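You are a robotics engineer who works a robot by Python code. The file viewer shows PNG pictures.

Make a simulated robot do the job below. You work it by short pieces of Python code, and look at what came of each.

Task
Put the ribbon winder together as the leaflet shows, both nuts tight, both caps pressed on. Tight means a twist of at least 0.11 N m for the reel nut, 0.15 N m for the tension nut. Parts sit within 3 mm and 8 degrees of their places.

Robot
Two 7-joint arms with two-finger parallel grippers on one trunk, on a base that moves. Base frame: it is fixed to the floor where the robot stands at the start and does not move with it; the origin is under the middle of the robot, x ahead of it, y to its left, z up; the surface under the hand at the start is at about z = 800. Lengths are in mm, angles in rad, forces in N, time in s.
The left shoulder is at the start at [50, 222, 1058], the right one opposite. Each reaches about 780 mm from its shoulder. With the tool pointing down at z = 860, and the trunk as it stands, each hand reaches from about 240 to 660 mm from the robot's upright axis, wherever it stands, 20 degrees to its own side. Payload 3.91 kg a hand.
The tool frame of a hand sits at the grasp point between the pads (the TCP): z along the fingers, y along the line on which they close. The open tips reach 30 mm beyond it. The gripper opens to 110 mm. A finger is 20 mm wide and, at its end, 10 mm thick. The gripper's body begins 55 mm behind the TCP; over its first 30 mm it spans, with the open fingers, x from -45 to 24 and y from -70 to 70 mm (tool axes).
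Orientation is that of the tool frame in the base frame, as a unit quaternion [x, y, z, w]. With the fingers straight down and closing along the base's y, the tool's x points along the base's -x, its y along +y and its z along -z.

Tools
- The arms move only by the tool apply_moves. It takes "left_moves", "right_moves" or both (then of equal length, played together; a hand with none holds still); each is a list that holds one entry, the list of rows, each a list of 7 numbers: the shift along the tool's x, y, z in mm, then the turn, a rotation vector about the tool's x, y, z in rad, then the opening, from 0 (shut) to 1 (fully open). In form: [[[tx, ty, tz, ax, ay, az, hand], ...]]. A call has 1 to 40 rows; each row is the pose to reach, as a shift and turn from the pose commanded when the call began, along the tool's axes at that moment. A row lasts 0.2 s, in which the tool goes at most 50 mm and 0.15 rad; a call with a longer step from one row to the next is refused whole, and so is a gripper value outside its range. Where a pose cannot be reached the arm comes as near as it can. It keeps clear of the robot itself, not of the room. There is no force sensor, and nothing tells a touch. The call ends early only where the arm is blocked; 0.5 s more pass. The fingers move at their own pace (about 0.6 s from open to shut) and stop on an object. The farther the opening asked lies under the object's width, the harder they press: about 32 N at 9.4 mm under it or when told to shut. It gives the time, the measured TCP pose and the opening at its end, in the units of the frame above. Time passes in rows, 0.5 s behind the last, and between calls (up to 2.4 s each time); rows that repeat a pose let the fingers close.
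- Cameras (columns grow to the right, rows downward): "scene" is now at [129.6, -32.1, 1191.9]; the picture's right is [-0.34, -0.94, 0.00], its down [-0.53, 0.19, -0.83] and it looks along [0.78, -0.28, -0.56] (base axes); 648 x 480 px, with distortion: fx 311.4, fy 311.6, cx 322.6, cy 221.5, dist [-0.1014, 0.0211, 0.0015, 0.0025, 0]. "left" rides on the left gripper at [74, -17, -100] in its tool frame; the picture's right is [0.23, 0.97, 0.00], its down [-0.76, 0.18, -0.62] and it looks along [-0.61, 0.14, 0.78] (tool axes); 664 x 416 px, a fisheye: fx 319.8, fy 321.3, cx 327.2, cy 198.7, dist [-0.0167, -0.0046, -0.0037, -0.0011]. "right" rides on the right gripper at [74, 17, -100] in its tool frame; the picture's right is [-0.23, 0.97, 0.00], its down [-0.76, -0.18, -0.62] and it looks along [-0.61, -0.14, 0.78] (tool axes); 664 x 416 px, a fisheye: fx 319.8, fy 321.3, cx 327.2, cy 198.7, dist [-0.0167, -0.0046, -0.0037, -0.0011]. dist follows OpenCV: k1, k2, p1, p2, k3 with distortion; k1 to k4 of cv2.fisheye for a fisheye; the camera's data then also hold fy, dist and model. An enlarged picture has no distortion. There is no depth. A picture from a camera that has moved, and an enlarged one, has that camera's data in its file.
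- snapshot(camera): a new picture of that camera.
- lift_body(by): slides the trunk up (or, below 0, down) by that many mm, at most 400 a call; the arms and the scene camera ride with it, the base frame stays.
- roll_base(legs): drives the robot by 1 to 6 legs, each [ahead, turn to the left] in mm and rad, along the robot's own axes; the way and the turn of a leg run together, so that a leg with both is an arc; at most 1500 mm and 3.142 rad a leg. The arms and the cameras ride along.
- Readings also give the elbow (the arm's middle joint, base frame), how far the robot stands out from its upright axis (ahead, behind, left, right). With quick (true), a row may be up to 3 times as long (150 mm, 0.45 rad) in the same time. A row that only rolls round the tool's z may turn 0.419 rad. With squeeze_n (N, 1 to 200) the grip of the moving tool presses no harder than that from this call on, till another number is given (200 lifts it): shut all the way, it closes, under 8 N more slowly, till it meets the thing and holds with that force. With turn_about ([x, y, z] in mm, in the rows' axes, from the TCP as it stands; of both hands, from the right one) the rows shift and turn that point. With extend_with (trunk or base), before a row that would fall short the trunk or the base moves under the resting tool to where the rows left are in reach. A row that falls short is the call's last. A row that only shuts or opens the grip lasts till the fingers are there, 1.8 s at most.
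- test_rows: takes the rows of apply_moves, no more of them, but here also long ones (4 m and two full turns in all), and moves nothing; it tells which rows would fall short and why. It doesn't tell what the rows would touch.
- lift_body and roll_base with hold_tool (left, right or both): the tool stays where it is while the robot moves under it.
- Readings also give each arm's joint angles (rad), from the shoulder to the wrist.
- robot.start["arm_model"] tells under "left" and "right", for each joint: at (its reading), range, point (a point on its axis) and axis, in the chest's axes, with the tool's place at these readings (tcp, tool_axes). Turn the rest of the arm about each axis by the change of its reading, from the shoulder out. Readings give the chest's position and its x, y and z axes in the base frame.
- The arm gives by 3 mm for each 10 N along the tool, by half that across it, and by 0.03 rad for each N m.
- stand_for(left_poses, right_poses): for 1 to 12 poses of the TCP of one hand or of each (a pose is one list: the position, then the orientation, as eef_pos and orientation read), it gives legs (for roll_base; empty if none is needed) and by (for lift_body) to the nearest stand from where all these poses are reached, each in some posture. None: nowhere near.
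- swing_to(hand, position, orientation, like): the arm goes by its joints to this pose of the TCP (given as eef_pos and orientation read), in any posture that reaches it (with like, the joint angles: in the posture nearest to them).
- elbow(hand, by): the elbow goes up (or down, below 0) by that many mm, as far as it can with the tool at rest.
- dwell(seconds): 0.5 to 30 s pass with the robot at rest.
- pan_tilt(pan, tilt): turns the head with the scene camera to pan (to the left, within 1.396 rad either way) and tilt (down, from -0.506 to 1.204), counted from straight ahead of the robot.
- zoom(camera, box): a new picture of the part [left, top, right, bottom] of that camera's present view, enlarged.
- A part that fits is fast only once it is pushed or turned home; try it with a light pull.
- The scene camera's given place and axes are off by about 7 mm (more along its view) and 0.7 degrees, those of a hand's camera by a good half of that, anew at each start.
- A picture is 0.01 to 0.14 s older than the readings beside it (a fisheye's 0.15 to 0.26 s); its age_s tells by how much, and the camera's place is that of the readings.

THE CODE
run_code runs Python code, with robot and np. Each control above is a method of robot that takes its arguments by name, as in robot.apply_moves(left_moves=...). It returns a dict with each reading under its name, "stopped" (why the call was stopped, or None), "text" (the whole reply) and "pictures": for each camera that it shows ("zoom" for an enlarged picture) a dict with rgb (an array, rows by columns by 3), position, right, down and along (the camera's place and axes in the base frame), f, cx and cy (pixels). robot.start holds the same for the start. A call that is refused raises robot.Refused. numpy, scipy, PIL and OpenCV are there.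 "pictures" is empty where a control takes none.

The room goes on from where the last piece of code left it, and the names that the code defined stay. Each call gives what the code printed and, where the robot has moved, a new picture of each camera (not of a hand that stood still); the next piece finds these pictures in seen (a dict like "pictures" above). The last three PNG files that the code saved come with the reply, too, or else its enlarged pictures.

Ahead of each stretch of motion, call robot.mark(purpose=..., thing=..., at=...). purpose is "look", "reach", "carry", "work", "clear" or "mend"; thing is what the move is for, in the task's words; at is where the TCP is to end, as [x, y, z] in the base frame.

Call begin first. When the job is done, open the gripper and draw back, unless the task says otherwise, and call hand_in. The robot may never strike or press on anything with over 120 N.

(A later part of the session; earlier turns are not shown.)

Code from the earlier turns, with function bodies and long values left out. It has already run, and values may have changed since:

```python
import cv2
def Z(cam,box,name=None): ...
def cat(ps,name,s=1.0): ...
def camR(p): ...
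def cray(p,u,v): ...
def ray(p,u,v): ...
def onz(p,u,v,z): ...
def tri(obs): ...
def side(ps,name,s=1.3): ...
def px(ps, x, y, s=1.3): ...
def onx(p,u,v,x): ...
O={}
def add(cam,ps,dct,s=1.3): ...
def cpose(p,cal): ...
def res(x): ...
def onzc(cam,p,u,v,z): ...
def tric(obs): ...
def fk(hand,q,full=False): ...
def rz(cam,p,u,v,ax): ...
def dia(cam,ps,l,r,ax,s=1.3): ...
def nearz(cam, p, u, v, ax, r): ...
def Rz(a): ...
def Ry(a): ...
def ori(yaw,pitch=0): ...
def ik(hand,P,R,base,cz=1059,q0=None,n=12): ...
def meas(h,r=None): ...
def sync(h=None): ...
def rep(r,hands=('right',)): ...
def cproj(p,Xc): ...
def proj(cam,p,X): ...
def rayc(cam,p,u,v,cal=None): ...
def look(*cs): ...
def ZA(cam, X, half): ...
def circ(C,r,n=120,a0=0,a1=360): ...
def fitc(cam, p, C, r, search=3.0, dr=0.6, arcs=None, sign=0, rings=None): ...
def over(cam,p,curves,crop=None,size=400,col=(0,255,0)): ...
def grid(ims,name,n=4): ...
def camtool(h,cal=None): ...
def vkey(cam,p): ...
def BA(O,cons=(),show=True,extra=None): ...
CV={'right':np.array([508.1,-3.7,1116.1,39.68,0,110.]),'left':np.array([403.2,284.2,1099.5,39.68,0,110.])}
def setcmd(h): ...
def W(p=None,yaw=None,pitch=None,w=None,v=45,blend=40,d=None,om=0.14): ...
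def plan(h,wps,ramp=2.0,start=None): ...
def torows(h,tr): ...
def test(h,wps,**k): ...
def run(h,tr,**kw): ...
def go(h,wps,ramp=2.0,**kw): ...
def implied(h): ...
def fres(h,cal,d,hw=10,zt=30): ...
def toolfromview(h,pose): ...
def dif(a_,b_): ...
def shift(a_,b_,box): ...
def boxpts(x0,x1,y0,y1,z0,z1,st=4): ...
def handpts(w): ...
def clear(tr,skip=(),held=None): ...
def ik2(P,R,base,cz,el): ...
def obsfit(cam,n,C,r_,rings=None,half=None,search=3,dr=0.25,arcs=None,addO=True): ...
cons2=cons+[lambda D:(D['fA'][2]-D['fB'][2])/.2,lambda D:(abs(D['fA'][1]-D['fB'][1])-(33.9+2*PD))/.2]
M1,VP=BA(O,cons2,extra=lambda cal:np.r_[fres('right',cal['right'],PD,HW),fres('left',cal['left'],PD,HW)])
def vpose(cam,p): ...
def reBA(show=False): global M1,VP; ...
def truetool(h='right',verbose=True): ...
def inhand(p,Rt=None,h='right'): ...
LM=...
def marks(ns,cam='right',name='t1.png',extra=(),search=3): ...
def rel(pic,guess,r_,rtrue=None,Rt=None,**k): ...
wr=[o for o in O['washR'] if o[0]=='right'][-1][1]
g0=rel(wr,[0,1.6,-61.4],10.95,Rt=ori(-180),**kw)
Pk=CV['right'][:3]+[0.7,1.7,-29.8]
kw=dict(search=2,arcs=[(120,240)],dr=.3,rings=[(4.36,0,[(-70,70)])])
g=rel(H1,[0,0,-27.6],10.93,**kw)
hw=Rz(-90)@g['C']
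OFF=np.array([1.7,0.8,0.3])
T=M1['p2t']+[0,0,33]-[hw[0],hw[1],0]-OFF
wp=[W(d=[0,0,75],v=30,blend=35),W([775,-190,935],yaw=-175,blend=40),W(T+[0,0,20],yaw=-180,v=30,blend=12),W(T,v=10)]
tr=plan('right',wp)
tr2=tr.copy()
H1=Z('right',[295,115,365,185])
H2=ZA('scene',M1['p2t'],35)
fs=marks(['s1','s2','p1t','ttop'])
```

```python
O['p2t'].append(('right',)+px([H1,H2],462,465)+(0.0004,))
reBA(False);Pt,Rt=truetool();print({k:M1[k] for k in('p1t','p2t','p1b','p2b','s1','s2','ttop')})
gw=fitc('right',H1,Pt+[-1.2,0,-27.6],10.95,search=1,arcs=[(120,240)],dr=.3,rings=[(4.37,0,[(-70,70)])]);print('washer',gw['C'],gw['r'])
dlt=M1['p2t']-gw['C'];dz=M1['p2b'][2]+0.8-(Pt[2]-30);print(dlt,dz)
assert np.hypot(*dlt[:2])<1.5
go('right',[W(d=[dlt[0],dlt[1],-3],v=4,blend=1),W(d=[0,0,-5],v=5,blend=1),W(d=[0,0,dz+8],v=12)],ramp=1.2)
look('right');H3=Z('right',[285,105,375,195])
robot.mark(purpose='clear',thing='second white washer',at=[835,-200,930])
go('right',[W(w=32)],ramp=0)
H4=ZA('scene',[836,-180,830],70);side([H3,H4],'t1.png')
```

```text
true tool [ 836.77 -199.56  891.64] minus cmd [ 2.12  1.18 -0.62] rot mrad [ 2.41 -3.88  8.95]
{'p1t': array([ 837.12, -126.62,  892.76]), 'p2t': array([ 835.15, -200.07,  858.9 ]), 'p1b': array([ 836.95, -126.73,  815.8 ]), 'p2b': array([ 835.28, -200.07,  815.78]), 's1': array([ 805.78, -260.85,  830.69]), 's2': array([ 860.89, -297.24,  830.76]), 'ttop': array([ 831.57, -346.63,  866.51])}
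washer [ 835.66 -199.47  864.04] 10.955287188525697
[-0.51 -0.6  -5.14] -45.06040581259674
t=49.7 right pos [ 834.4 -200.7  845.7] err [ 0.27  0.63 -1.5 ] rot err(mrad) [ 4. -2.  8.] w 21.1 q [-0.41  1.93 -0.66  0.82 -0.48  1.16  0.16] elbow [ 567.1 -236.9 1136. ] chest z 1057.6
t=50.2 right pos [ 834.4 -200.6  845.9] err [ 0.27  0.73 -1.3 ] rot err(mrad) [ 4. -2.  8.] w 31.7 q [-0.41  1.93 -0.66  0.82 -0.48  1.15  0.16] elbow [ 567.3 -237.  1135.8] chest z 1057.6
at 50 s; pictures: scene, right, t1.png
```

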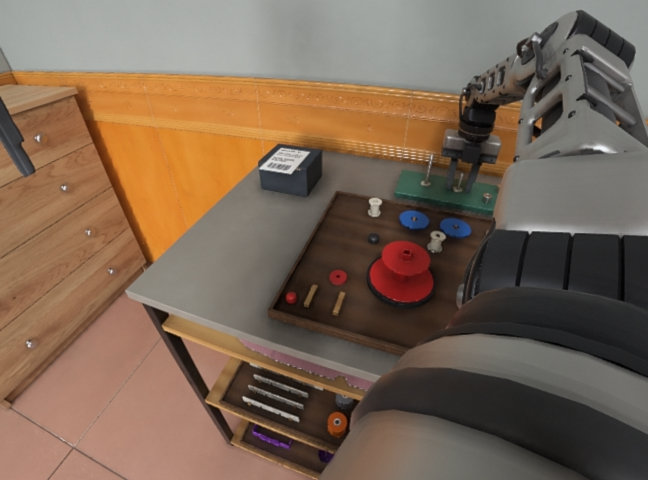

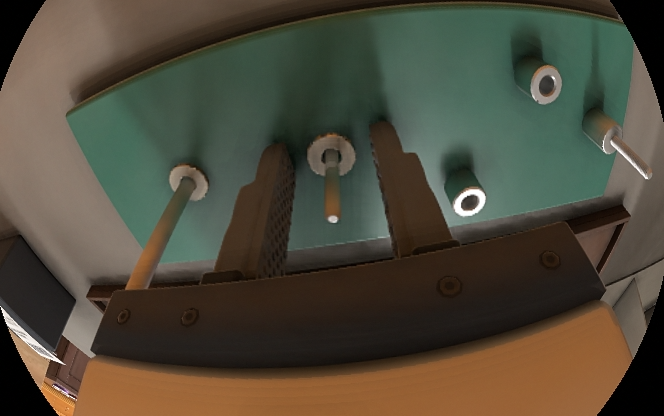

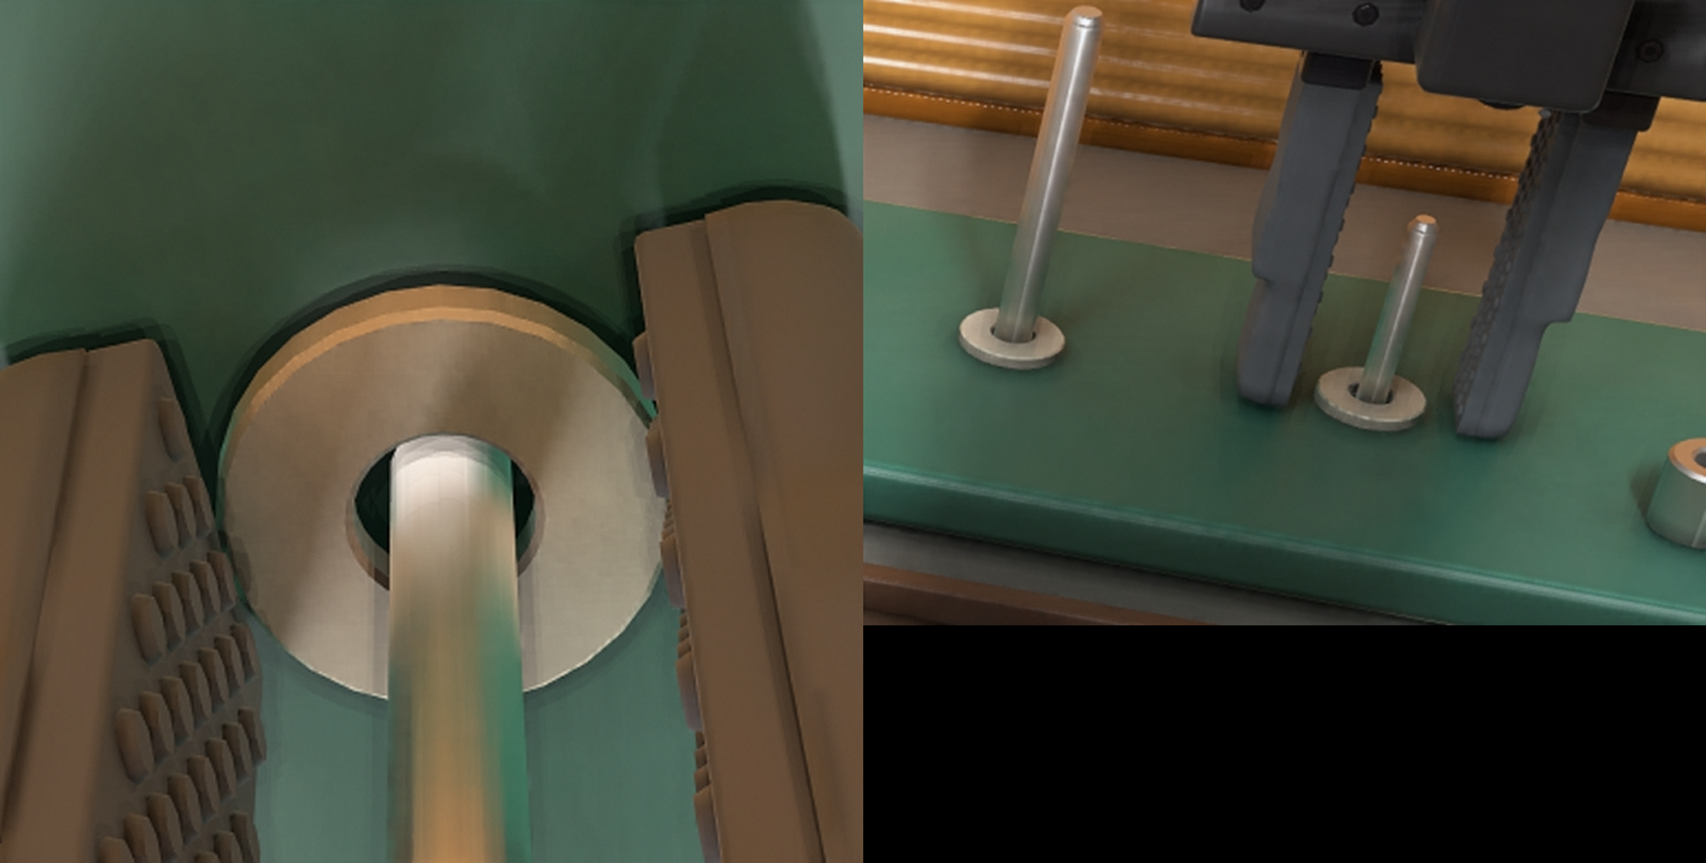

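```python
OFF=np.array([1.2,0.5,-0.3])
T=np.array([518.6,-107.6,915])-OFF
wp=[W(d=[0,0,95],v=40,blend=30),W([620,-130,945],w=88,blend=40),W(T,v=30)]
tr=plan('right',wp);clear(tr);test('right',wp+[W(T-[0,0,40])])
```

```text
clearance [('p2', 11.9), ('p1', 17.7), ('wheelU', 22.6), ('s1', 28.5), ('wheelS', 36.3)]
14 rows
every row is in reach
at 50 s; pictures: scene
```

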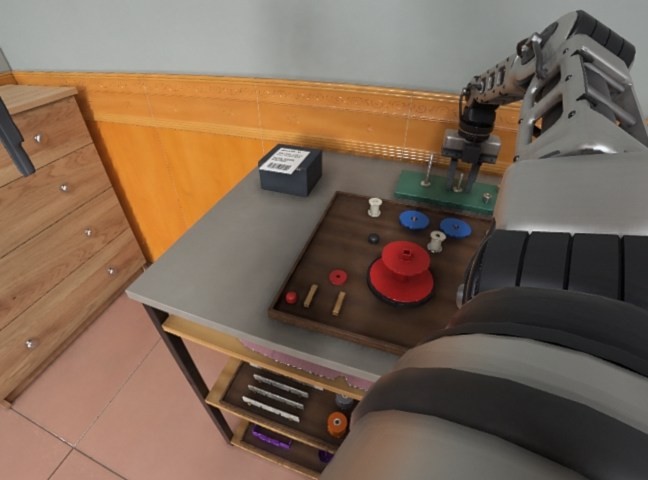

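```python
robot.mark(purpose='reach',thing='red crank wheel',at=(T-[0,0,38]).tolist())
run('right',tr);look('scene','right')
H1=ZA('right',[518.6,-107.6,863],50);H2=ZA('right',[518.6,-107.6,868],16);side([H1,H2],'t1.png')
```

```text
t=53.3 right pos [ 517.9 -108.3  914.9] err [ 0.5 -0.2 -0.4] rot err(mrad) [ 2. -2.  6.] w 87.6 q [ 0.46  2.46 -0.81  2.39 -1.06  0.95  1.31] elbow [ 437.1 -335.3 1262.7] chest z 1056.4
at 53 s; pictures: scene, right, t1.png
```

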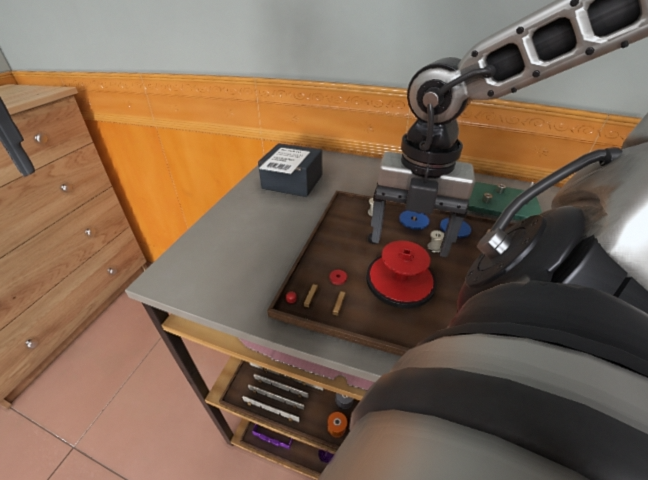

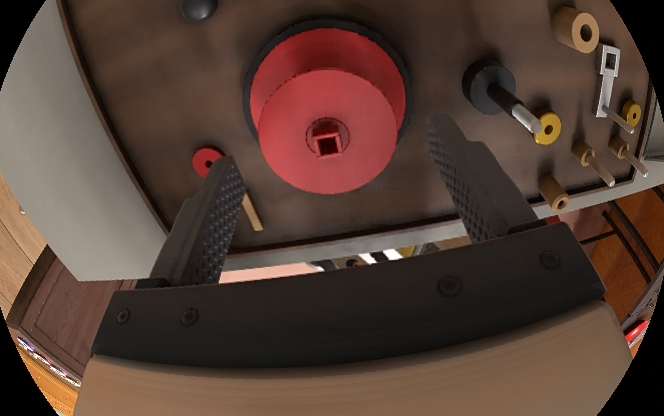

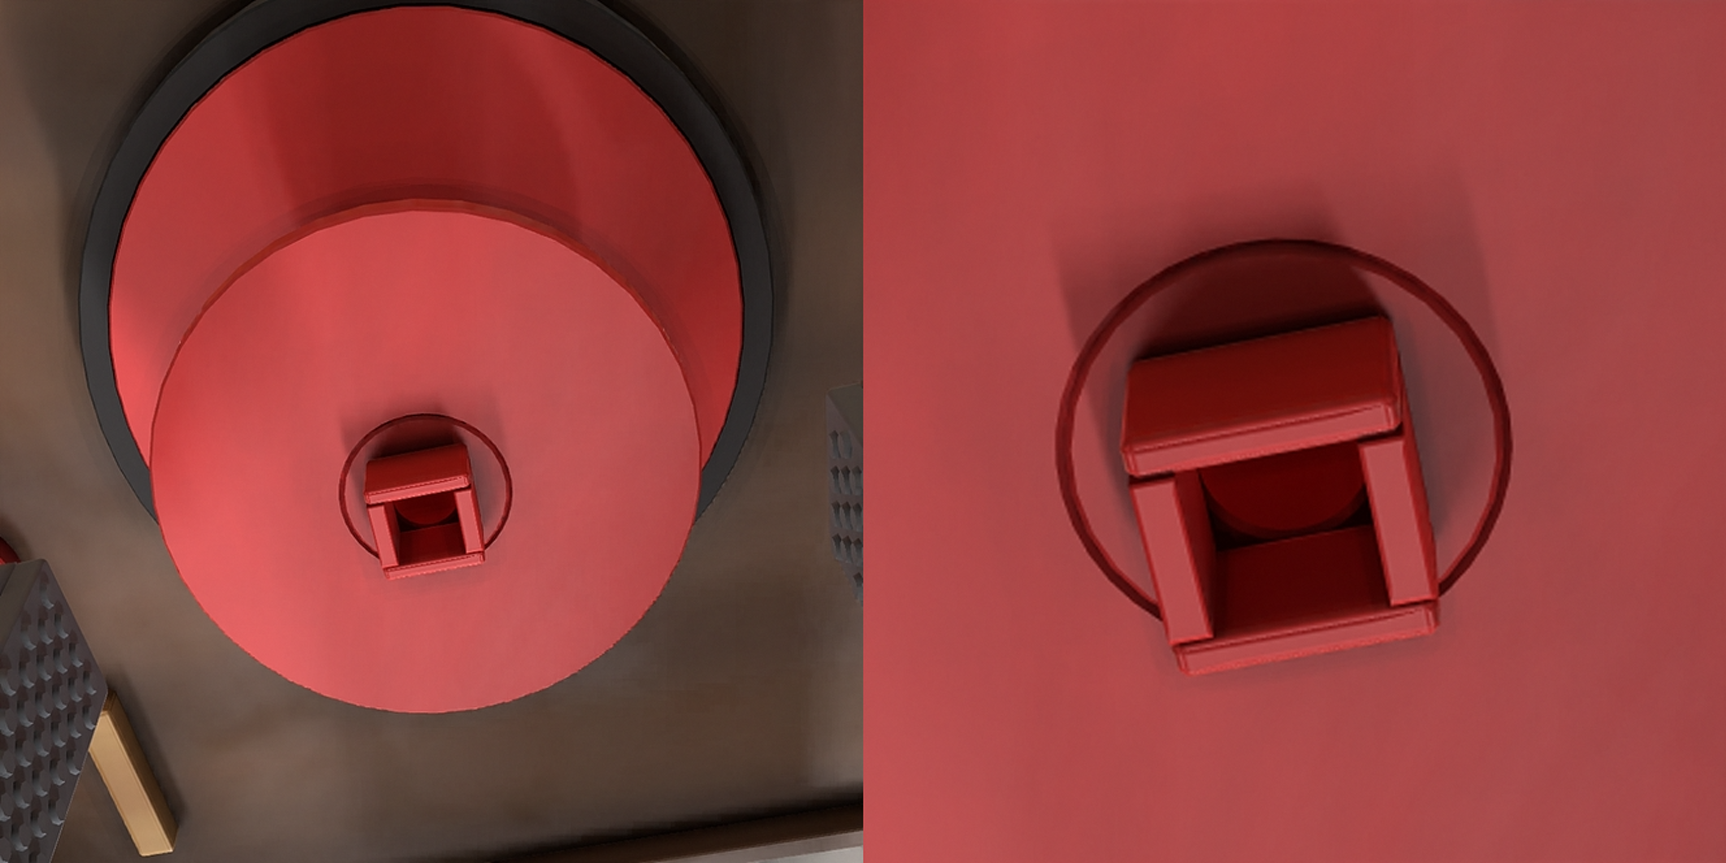

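```python
LM['nut1']=(4.3,[]);LM['nut2']=(3.3,[])
fa=obsfit('right','wU',[518.6,-107.6,862.7],36,arcs=[(75,285)],search=3,dr=.6,half=48);fb=obsfit('scene','wU',[518.6,-107.6,862.7],36,arcs=[(75,285)],search=4,dr=.6,half=48)
fc=obsfit('right','wL',[518.6,-107.6,820],50.5,arcs=[(-100,100)],search=3,dr=1,half=65);fd=obsfit('scene','wL',[518.6,-107.6,820],50.5,arcs=[(-110,110)],search=4,dr=1,half=65)
fe=obsfit('scene','felt',M1['felt'],*LM['felt']);ff=obsfit('scene','rollL',M1['rollL'],*LM['rollL'])
fs=marks(['felt','core','nut1','nut2'],extra=[x['im'] for x in (fa,fb,fc,fd,fe,ff)])
P1=Z('right',[455,50,575,160]);P2=Z('right',[535,40,655,215]);side([P1,P2],'t2.png')
```

```text
right wU [ 515.55 -106.09  862.7 ] r 35.98 s 5.22
scene wU [ 517.52 -107.58  862.7 ] r 35.926 s 5.02
right wL [ 516.53 -106.38  820.  ] r 49.542 s 5.97
scene wL [ 516.12 -107.46  820.  ] r 49.686 s 6.11
scene felt [492.99 -10.11 812.2 ] r 3.427 s 5.03
scene rollL [693.46 -30.28 836.42] r 4.15 s 2.5
right felt [490.15  -8.29 812.2 ] r 3.454 s 3.97
right core [ 553.72 -292.89  832.23] r 6.424 s 7.12
right nut1 [ 474.43 -269.17  822.43] r 4.402 s 6.61
right nut2 [ 478.72 -385.81  822.1 ] r 3.38 s 7.44
at 53 s; pictures: t1.png, t2.png
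```

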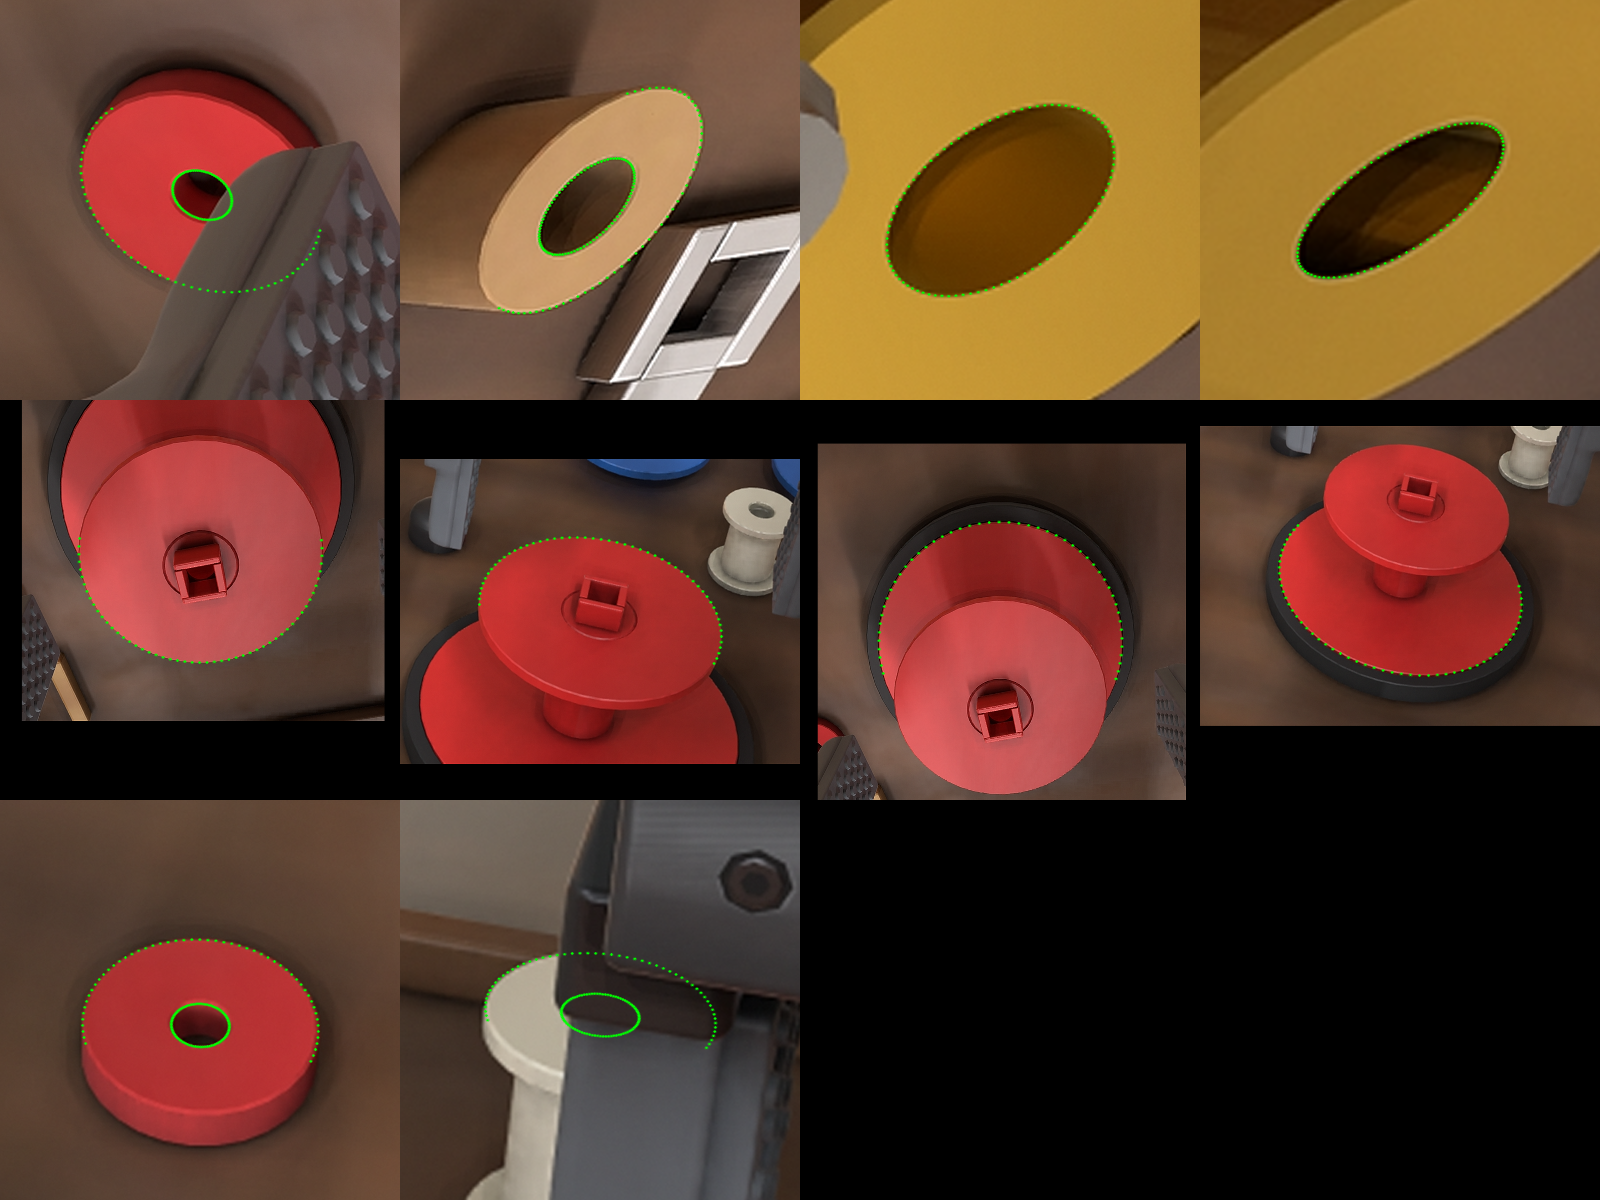

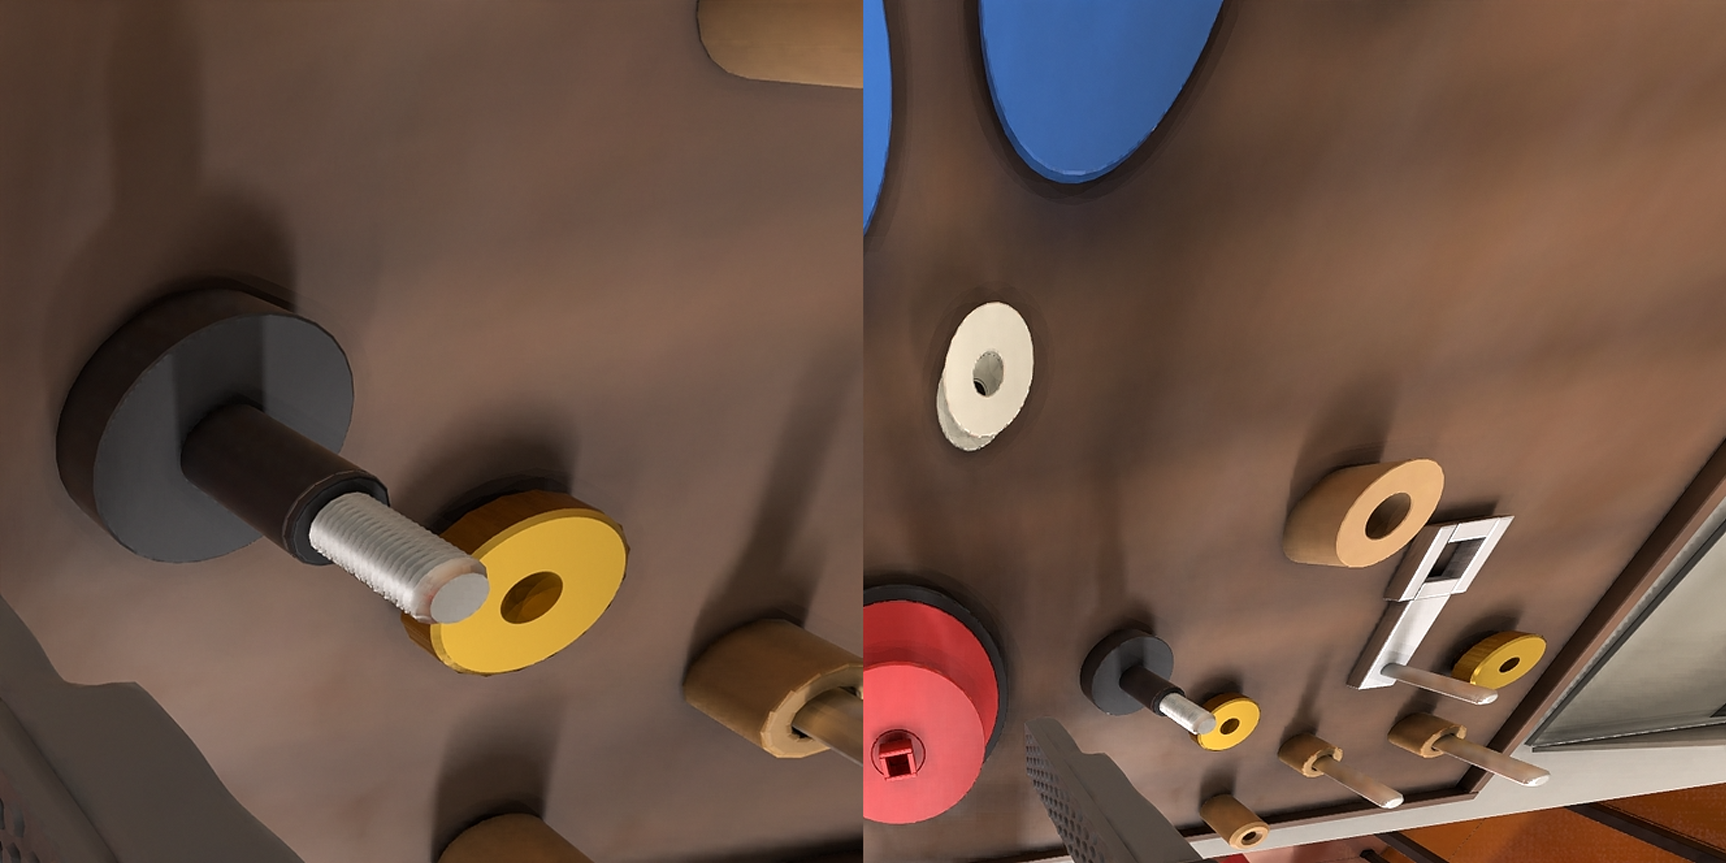

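```python
O['rollL'].pop()
add('right',[P1,P2],dict(spin=(459,598),handle=(1250,834),pinA=(1397,802),pinB=(1543,778),cpin=(1490,698),rollR=(988,373)))
cons2+= [lambda D,k=k:(D['wU'][k]-D['wL'][k])/.1 for k in (0,1)]
reBA(True);Pt,Rt=truetool()
sq=np.array([onzc('right',*px([H1,H2],*uv),M1['wU'][2]+8) for uv in [(1122,452),(1399,398),(1440,628),(1180,677)]]);print(sq,sq.mean(0))
for i in range(4):
    v=sq[(i+1)%4]-sq[i];print(np.linalg.norm(v),np.degrees(np.arctan2(v[1],v[0])))
print(np.degrees(np.arctan2(*(M1['p1t']-M1['ttop'])[1::-1])))
for ft,n,r_,ar in ((fa,'wU',36,[(75,285)]),(fb,'wU',36,[(75,285)]),(fc,'wL',49.6,[(-100,100)]),(fd,'wL',49.6,[(-100,100)])):
    g=fitc(ft['cam'],ft['p'],M1[n],r_,search=.6,dr=.6,arcs=ar);print(g['C'],g['r'])
```

```text
cost 83.78771832269369 n 156
scene [ 1.26  1.49 -4.19] [-0.37 -0.95  0.28]
left [-0.7  -3.38  1.72] [3.69 9.22 2.89]
right [-1.43 -0.04  6.62] [6.35 0.36 0.09]
felt [491.78  -9.6  812.9 ]; spool [ 518.32 -107.35  870.52]; blue1 [ 680.96 -112.18  821.09]; rollL [692.05 -30.14 836.54]; washL [678.53  44.22 809.35]; trayFL [739.57  66.84 815.83]; p1b [ 836.82 -126.58  815.83]; p2b [ 835.13 -199.93  815.81]; handle [ 411.11 -288.15  837.04]; pinA [ 444.58 -320.84  863.25]; pinB [ 444.3  -376.08  862.66]; nut2 [ 479.29 -385.09  822.4 ]; nut1 [ 475.03 -269.28  822.3 ]; cpin [ 485.88 -339.84  855.77]; csq [ 528.71 -343.82  815.17]; core [ 554.28 -292.31  833.01]; spin [ 511.45 -217.22  878.64]; washR [ 607.41 -274.43  809.39]; peg [ 679.49 -377.58  821.2 ]; disc2 [ 679.99 -322.62  820.68]; rollR [ 618.55 -156.96  836.55]; blue2 [ 680.23 -192.37  821.11]; disc1 [ 680.03 -267.43  820.77]; s1 [ 805.61 -260.71  830.71]; s2 [ 860.72 -297.12  830.77]; ttop [ 831.38 -346.51  866.53]; p2t [ 835.   -199.93  858.93]; p1t [ 837.   -126.48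  892.81]; fA [ 617.53 -293.91  841.01]; fB [ 598.   -258.16  841.08]; wU [ 516.83 -106.82  863.2 ]; wL [ 516.9  -106.86  818.57]; 
true tool [ 519.42 -108.94  913.64] minus cmd [ 2.02 -0.84 -1.66] rot mrad [ 1.6  -4.08  6.48]
[[ 522.58 -100.41  871.2 ]
 [ 522.43 -113.68  871.2 ]
 [ 509.96 -113.2   871.2 ]
 [ 510.07 -100.14  871.2 ]] [ 516.26 -106.86  871.2 ]
13.27526095015443 -90.66896701635329
12.473996908271738 177.80540892081441
13.066951059643381 89.5427343489962
12.518467150901307 -1.235179179968501
88.53908538894699
[ 516.99 -106.93  863.2 ] 35.84558558445807
[ 516.58 -106.87  863.2 ] 35.892643132284284
[ 516.93 -106.9   818.57] 49.755358989016266
[ 517.11 -106.82  818.57] 49.85412642662465
at 53 s; pictures: none, as the robot has not moved
```

```python
Pk=CV['right'][:3]+[-2.5,2.0,-37.6]
robot.mark(purpose='reach',thing='red crank wheel',at=Pk.tolist())
go('right',[W(Pk+[0,0,15],w=84,v=18,blend=5),W(Pk,v=12)],ramp=1.5)
go('right',[W(w=0)],ramp=0,squeeze_n=30)
look('right');H0=ZA('right',[516.85,-106.85,863],62)
g=rel(H0,[0,0,-12.8],35.87,search=3,dr=.6,arcs=[(130,230),(-50,50)]);print(g['C'],g['r'])
gl=rel(H0,[0,0,-57.4],49.8,search=3,dr=.8,arcs=[(-55,55)]);print(gl['C'],gl['r'])
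grid([g['im'],gl['im']],'t1.png')
```

```text
t=54.3 right pos [ 514.8 -105.6  877.8] err [-0.1  0.5  0.1] rot err(mrad) [ 2. -2.  6.] w 84.5 q [ 0.45  2.34 -0.87  2.41 -1.25  0.91  1.45] elbow [ 469.1 -336.5 1238.8] chest z 1056.2
t=55.3 right pos [ 514.9 -105.6  878. ] err [0.  0.5 0.3] rot err(mrad) [ 4. -2.  6.] w 71.4 q [ 0.45  2.34 -0.87  2.41 -1.25  0.91  1.45] elbow [ 468.9 -334.6 1239.3] chest z 1056.2
[  2.42  -0.35 -12.8 ] 36.033213041149985
[  1.89  -0.28 -57.4 ] 49.351173304649464
at 55 s; pictures: scene, right, t1.png
```

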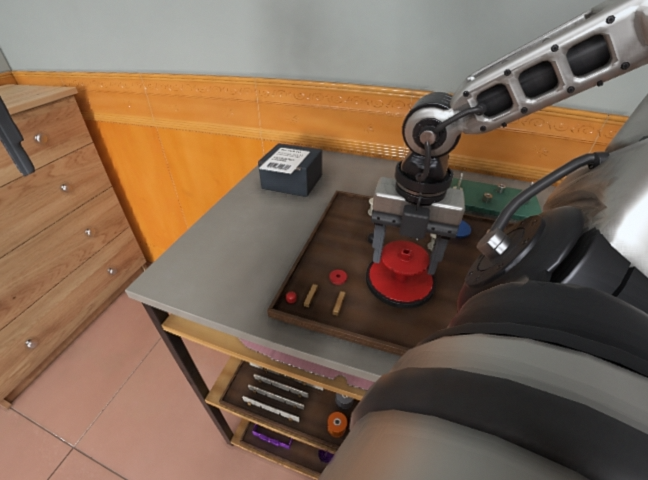

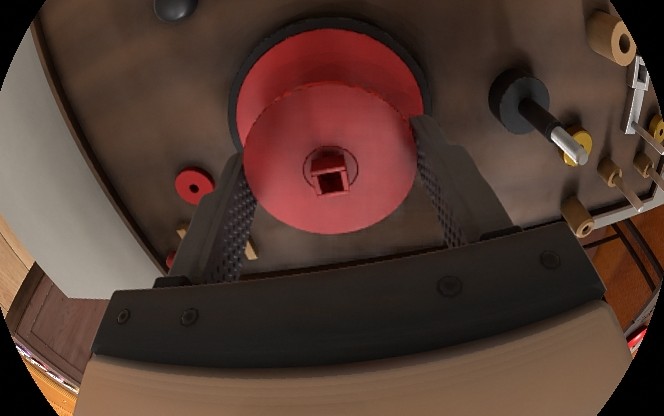

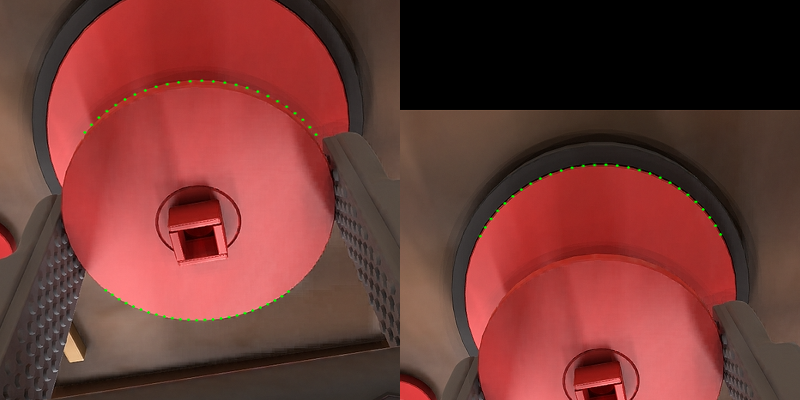

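```python
def wheelfit(pic,Pt=None,guess=(1.5,-0.3,-13)):
    q=inhand(pic) if Pt is None else pic;b_=np.array(guess)+(0 if Pt is None else Pt)
    g=fitc('right',q,b_,35.87,search=2,dr=.5,arcs=[(105,255)]);gl=fitc('right',q,b_+[0,0,-44.6],49.8,search=2.5,dr=.02,arcs=[(-65,65)])
    print('upper',g['C'],round(g['r'],2),'lower',gl['C']);return g,gl,over('right',q,g['draw']+gl['draw'],size=600)
g,gl,im=wheelfit(H0)
OFF=np.array([1.9,1.0,0.0])
T=np.array([837.0,-126.5,892.8+4+69.3])-[gl['C'][0],gl['C'][1],0]-OFF
robot.mark(purpose='carry',thing='red crank wheel',at=[T[0],T[1],888])
wp=[W(d=[0,0,90],v=25,blend=45),W(T+[-100,0,20],v=35,blend=30),W(T+[0,0,14],v=25,blend=10),W(T,v=8)]
tr=plan('right',wp);tr2=tr.copy();tr2[:,5]=71
held=np.vstack([circ([1.5,0,69],r_,60) for r_ in (10,25,40,55)]);clear(tr2,skip=('wheel','wheelU','wheelS'),held=held);test('right',wp);run('right',tr)
look('scene','right')
H1=ZA('right',T+[0,0,-20],65);H2=ZA('scene',[837,-127,895],70);side([H1,H2],'t2.png')
fs=marks(['s1','s2','p2t','ttop'])
```

```text
upper [  1.57  -0.12 -13.  ] 35.46 lower [  1.37  -0.15 -57.6 ]
clearance [('p1', 4.2), ('felt', 29.7), ('spindle', 38.4), ('p2', 40.0), ('rollR', 46.7)]
17 rows
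every row is in reach
t=59.0 right pos [ 834.4 -127.1  966.1] err [0.67 0.25 0.  ] rot err(mrad) [ 4. -2.  6.] w 71.4 q [-0.39  1.9   0.09  0.7  -1.13  1.59  0.43] elbow [ 563.8 -234.2 1139.4] chest z 1056.6
right s1 [ 805.98 -260.53  830.71] r 4.894 s 4.96
right s2 [ 860.62 -296.79  830.77] r 4.907 s 3.59
right p2t [ 835.2  -199.8   858.93] r 1.45 s 3.75
right ttop [ 831.41 -345.76  866.53] r 1.959 s 2.96
at 59 s; pictures: scene, right, t2.png, t1.png
```

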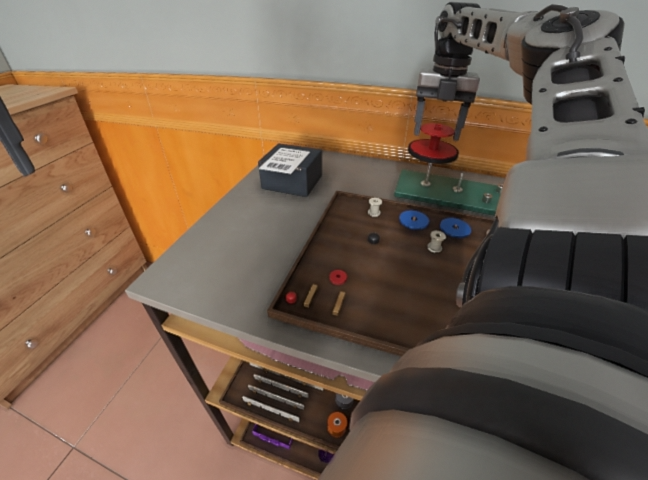

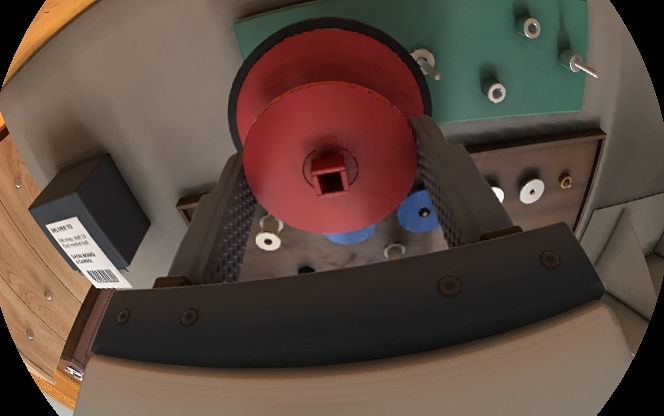

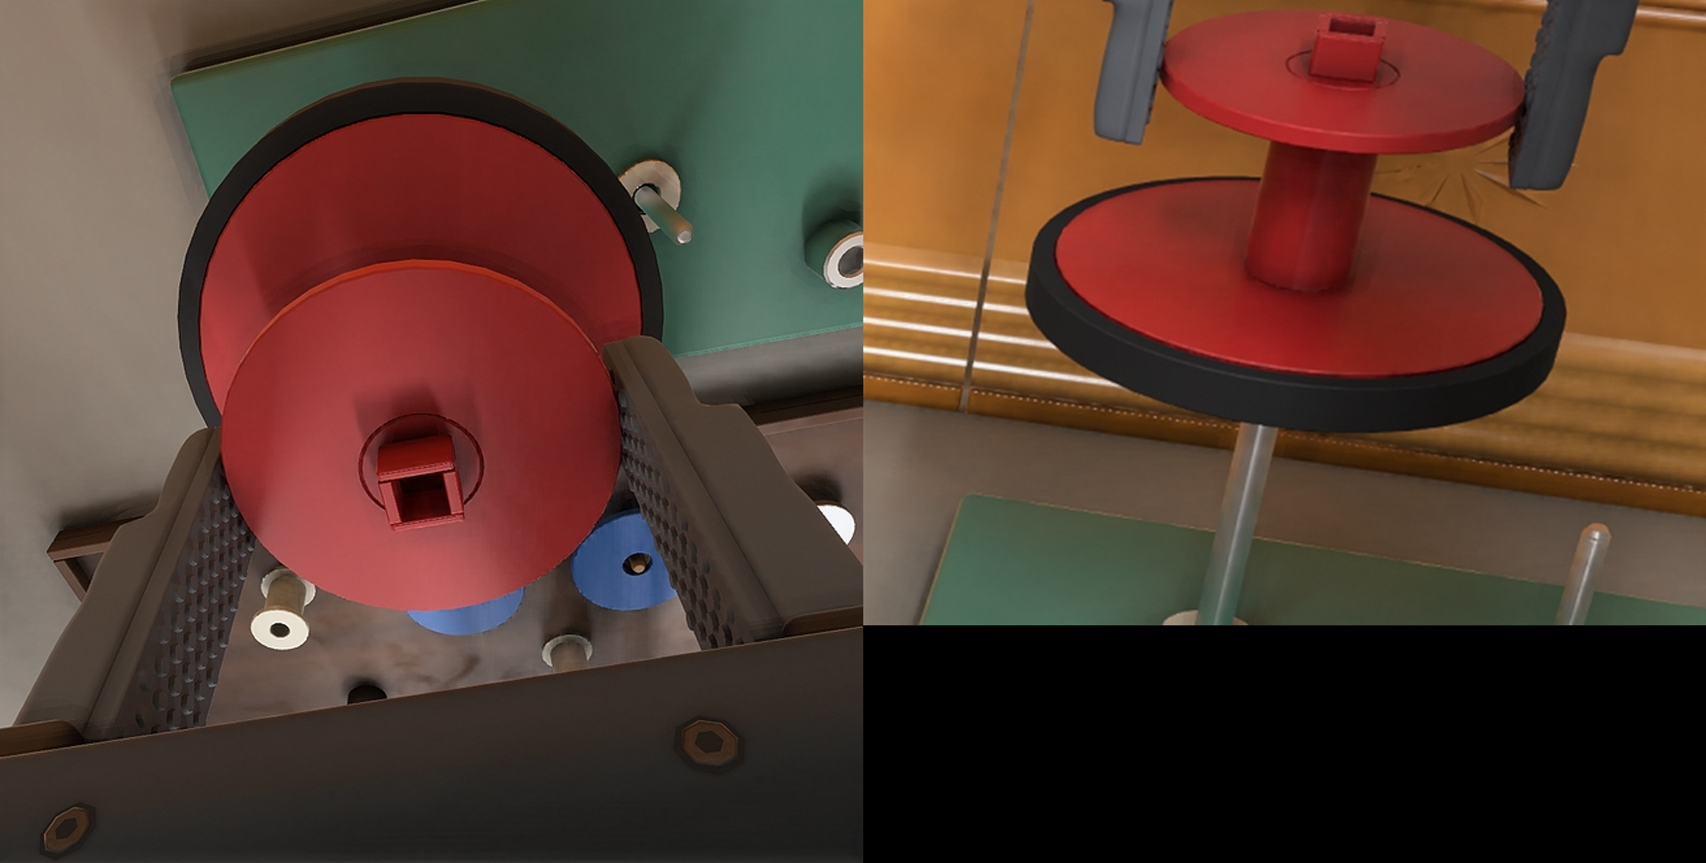

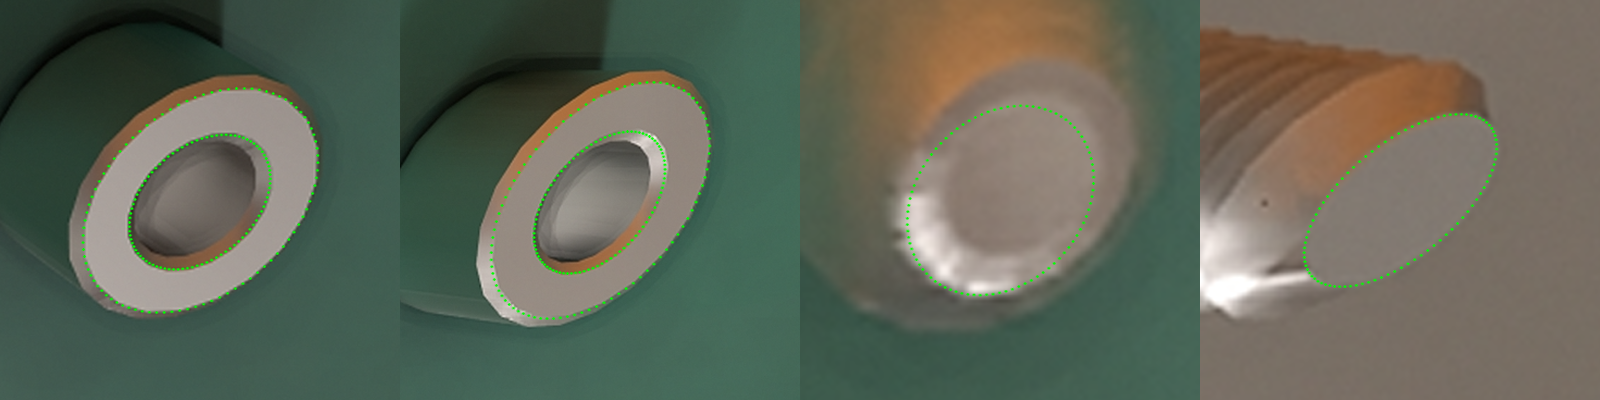

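```python
O['p2t'].pop()
add('right',[H1,H2],dict(blue2=(640,569)))
f1=obsfit('right','rollL',M1['rollL'],*LM['rollL'])
f2=[obsfit('scene',n,M1[n],*LM[n]) for n in ('rollL','rollR','felt','s1')]
O['p2t'].append(('scene',)+px([H1,H2],1599,527)+(0.0005,))
reBA();Pt,Rt=truetool()
g,gl,im=wheelfit(H1,Pt)
g2=fitc('scene',H2,gl['C'],49.8,search=2,dr=.3,arcs=[(-150,150)]);print('scene lower',g2['C'],g2['r'])
X,e_=tric([('right',H1,*gl['uv']),('scene',H2,*g2['uv'])]);print('lower centre',X,e_)
g3=fitc('scene',H2,g['C'],35.87,search=2,dr=.3,arcs=[(100,160),(200,260)]);print('scene upper',g3['C'],g3['r'])
print(tric([('right',H1,*g['uv']),('scene',H2,*g3['uv'])]),M1['p1t'])
grid([im,over('scene',H2,g2['draw']+g3['draw']+[circ(M1['p1t']-[0,0,z],3.9,30) for z in (0,30,60)],size=600)],'t1.png')
```

```text
right rollL [694.75 -31.66 836.54] r 4.343 s 7.37
scene rollL [692.54 -30.69 836.54] r 4.393 s 6.47
scene rollR [ 619.13 -157.5   836.55] r 4.386 s 6.54
scene felt [492.11  -9.93 812.9 ] r 3.429 s 5.01
scene s1 [ 805.53 -261.41  830.71] r 4.933 s 4.11
true tool [ 835.23 -126.39  966.64] minus cmd [1.5  0.97 0.54] rot mrad [ 3.92 -3.93  8.62]
upper [ 837.19 -126.42  953.64] 35.62 lower [ 836.95 -126.33  909.04]
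scene lower [ 830.69 -126.15  909.04] 49.625247893248456
lower centre [ 835.98 -126.26  906.88] [0.13 0.13]
scene upper [ 831.6  -122.47  953.64] 36.1679750118899
(array([ 836.11, -124.41,  951.89]), array([1.77, 1.77])) [ 837.01 -126.6   892.7 ]
at 59 s; pictures: t1.png
```

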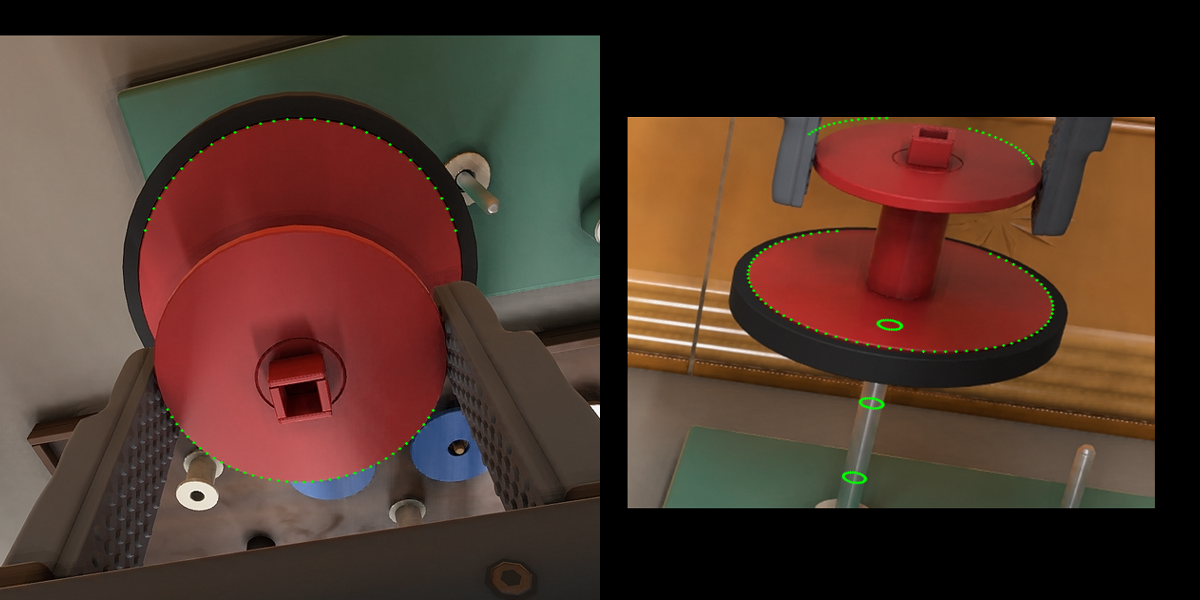

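```python
go('right',[W(d=[0.8,-.3,-2],v=3,blend=1),W(d=[0,0,-8],v=3,blend=1),W(d=[0,0,-20],v=8)],ramp=1)
look('scene','right');Pt,Rt=truetool()
H1=ZA('right',CV['right'][:3]+[0,0,-20],65);g,gl,im=wheelfit(H1,guess=(1.5,-.2,-13.5))
H2=ZA('scene',[837,-127,875],70);side([im,H2],'t1.png')
```

```text
t=60.7 right pos [ 835.9 -126.6  935.3] err [ 1.37  1.05 -0.8 ] rot err(mrad) [ 4. -2.  6.] w 71.4 q [-0.4   1.85  0.07  0.75 -1.14  1.53  0.45] elbow [ 568.7 -237.  1126.5] chest z 1056.6
true tool [ 835.69 -127.07  936.15] minus cmd [1.16 0.58 0.05] rot mrad [ 1.9  -1.16  7.57]
upper [  1.12  -0.06 -13.5 ] 35.6 lower [  1.35  -0.18 -58.1 ]
at 61 s; pictures: scene, right, t1.png
```

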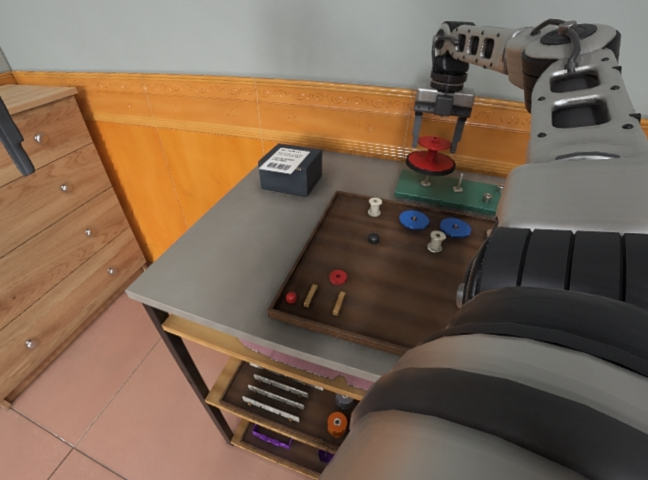

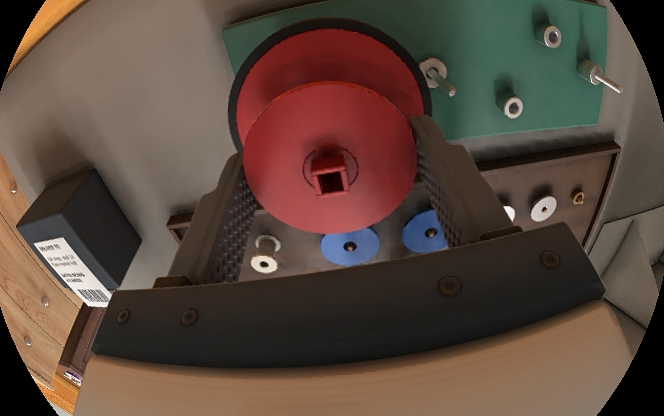

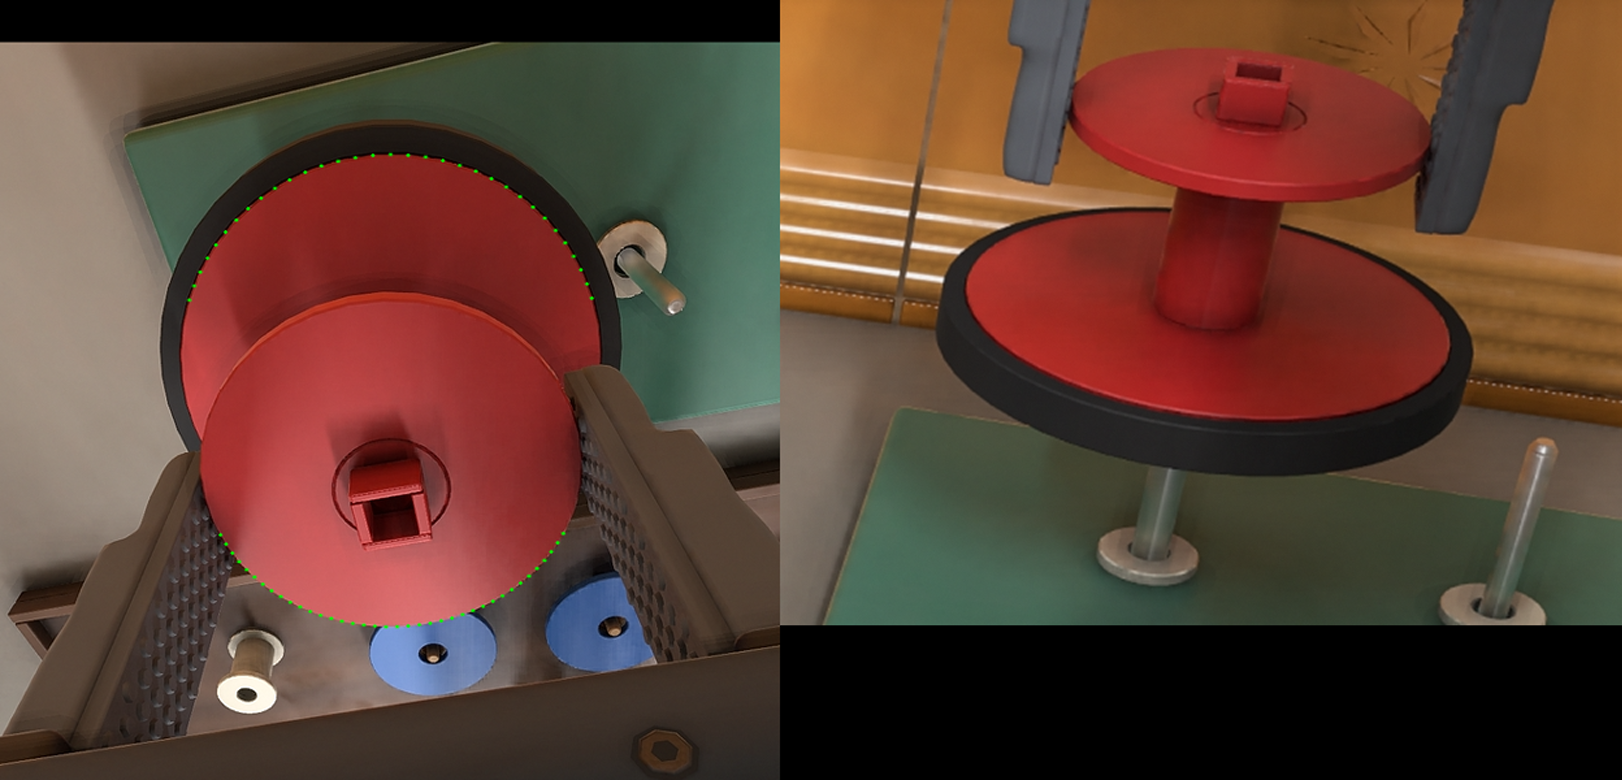

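```python
go('right',[W(d=[0,0,-40],v=12,blend=2),W(d=[0,0,-8],v=4)],ramp=1.2)
look('scene','right');Pt,Rt=truetool()
H1=ZA('right',CV['right'][:3]+[0,0,-20],65);g,gl,im=wheelfit(H1,guess=(1.5,-.2,-13.5))
H2=ZA('scene',[837,-127,850],70);side([im,H2],'t1.png')
```

```text
t=62.4 right pos [ 834.6 -126.2  887.2] err [ 0.07  1.45 -0.9 ] rot err(mrad) [ 4. -2.  6.] w 71.4 q [-0.47  1.8   0.07  0.79 -1.13  1.43  0.47] elbow [ 570.9 -242.9 1109.8] chest z 1056.6
true tool [ 835.53 -126.18  888.46] minus cmd [1.   1.47 0.36] rot mrad [ 5.31 -1.7   8.21]
upper [  1.03  -0.04 -13.5 ] 35.52 lower [  1.37  -0.15 -58.1 ]
at 63 s; pictures: scene, right, t1.png
```

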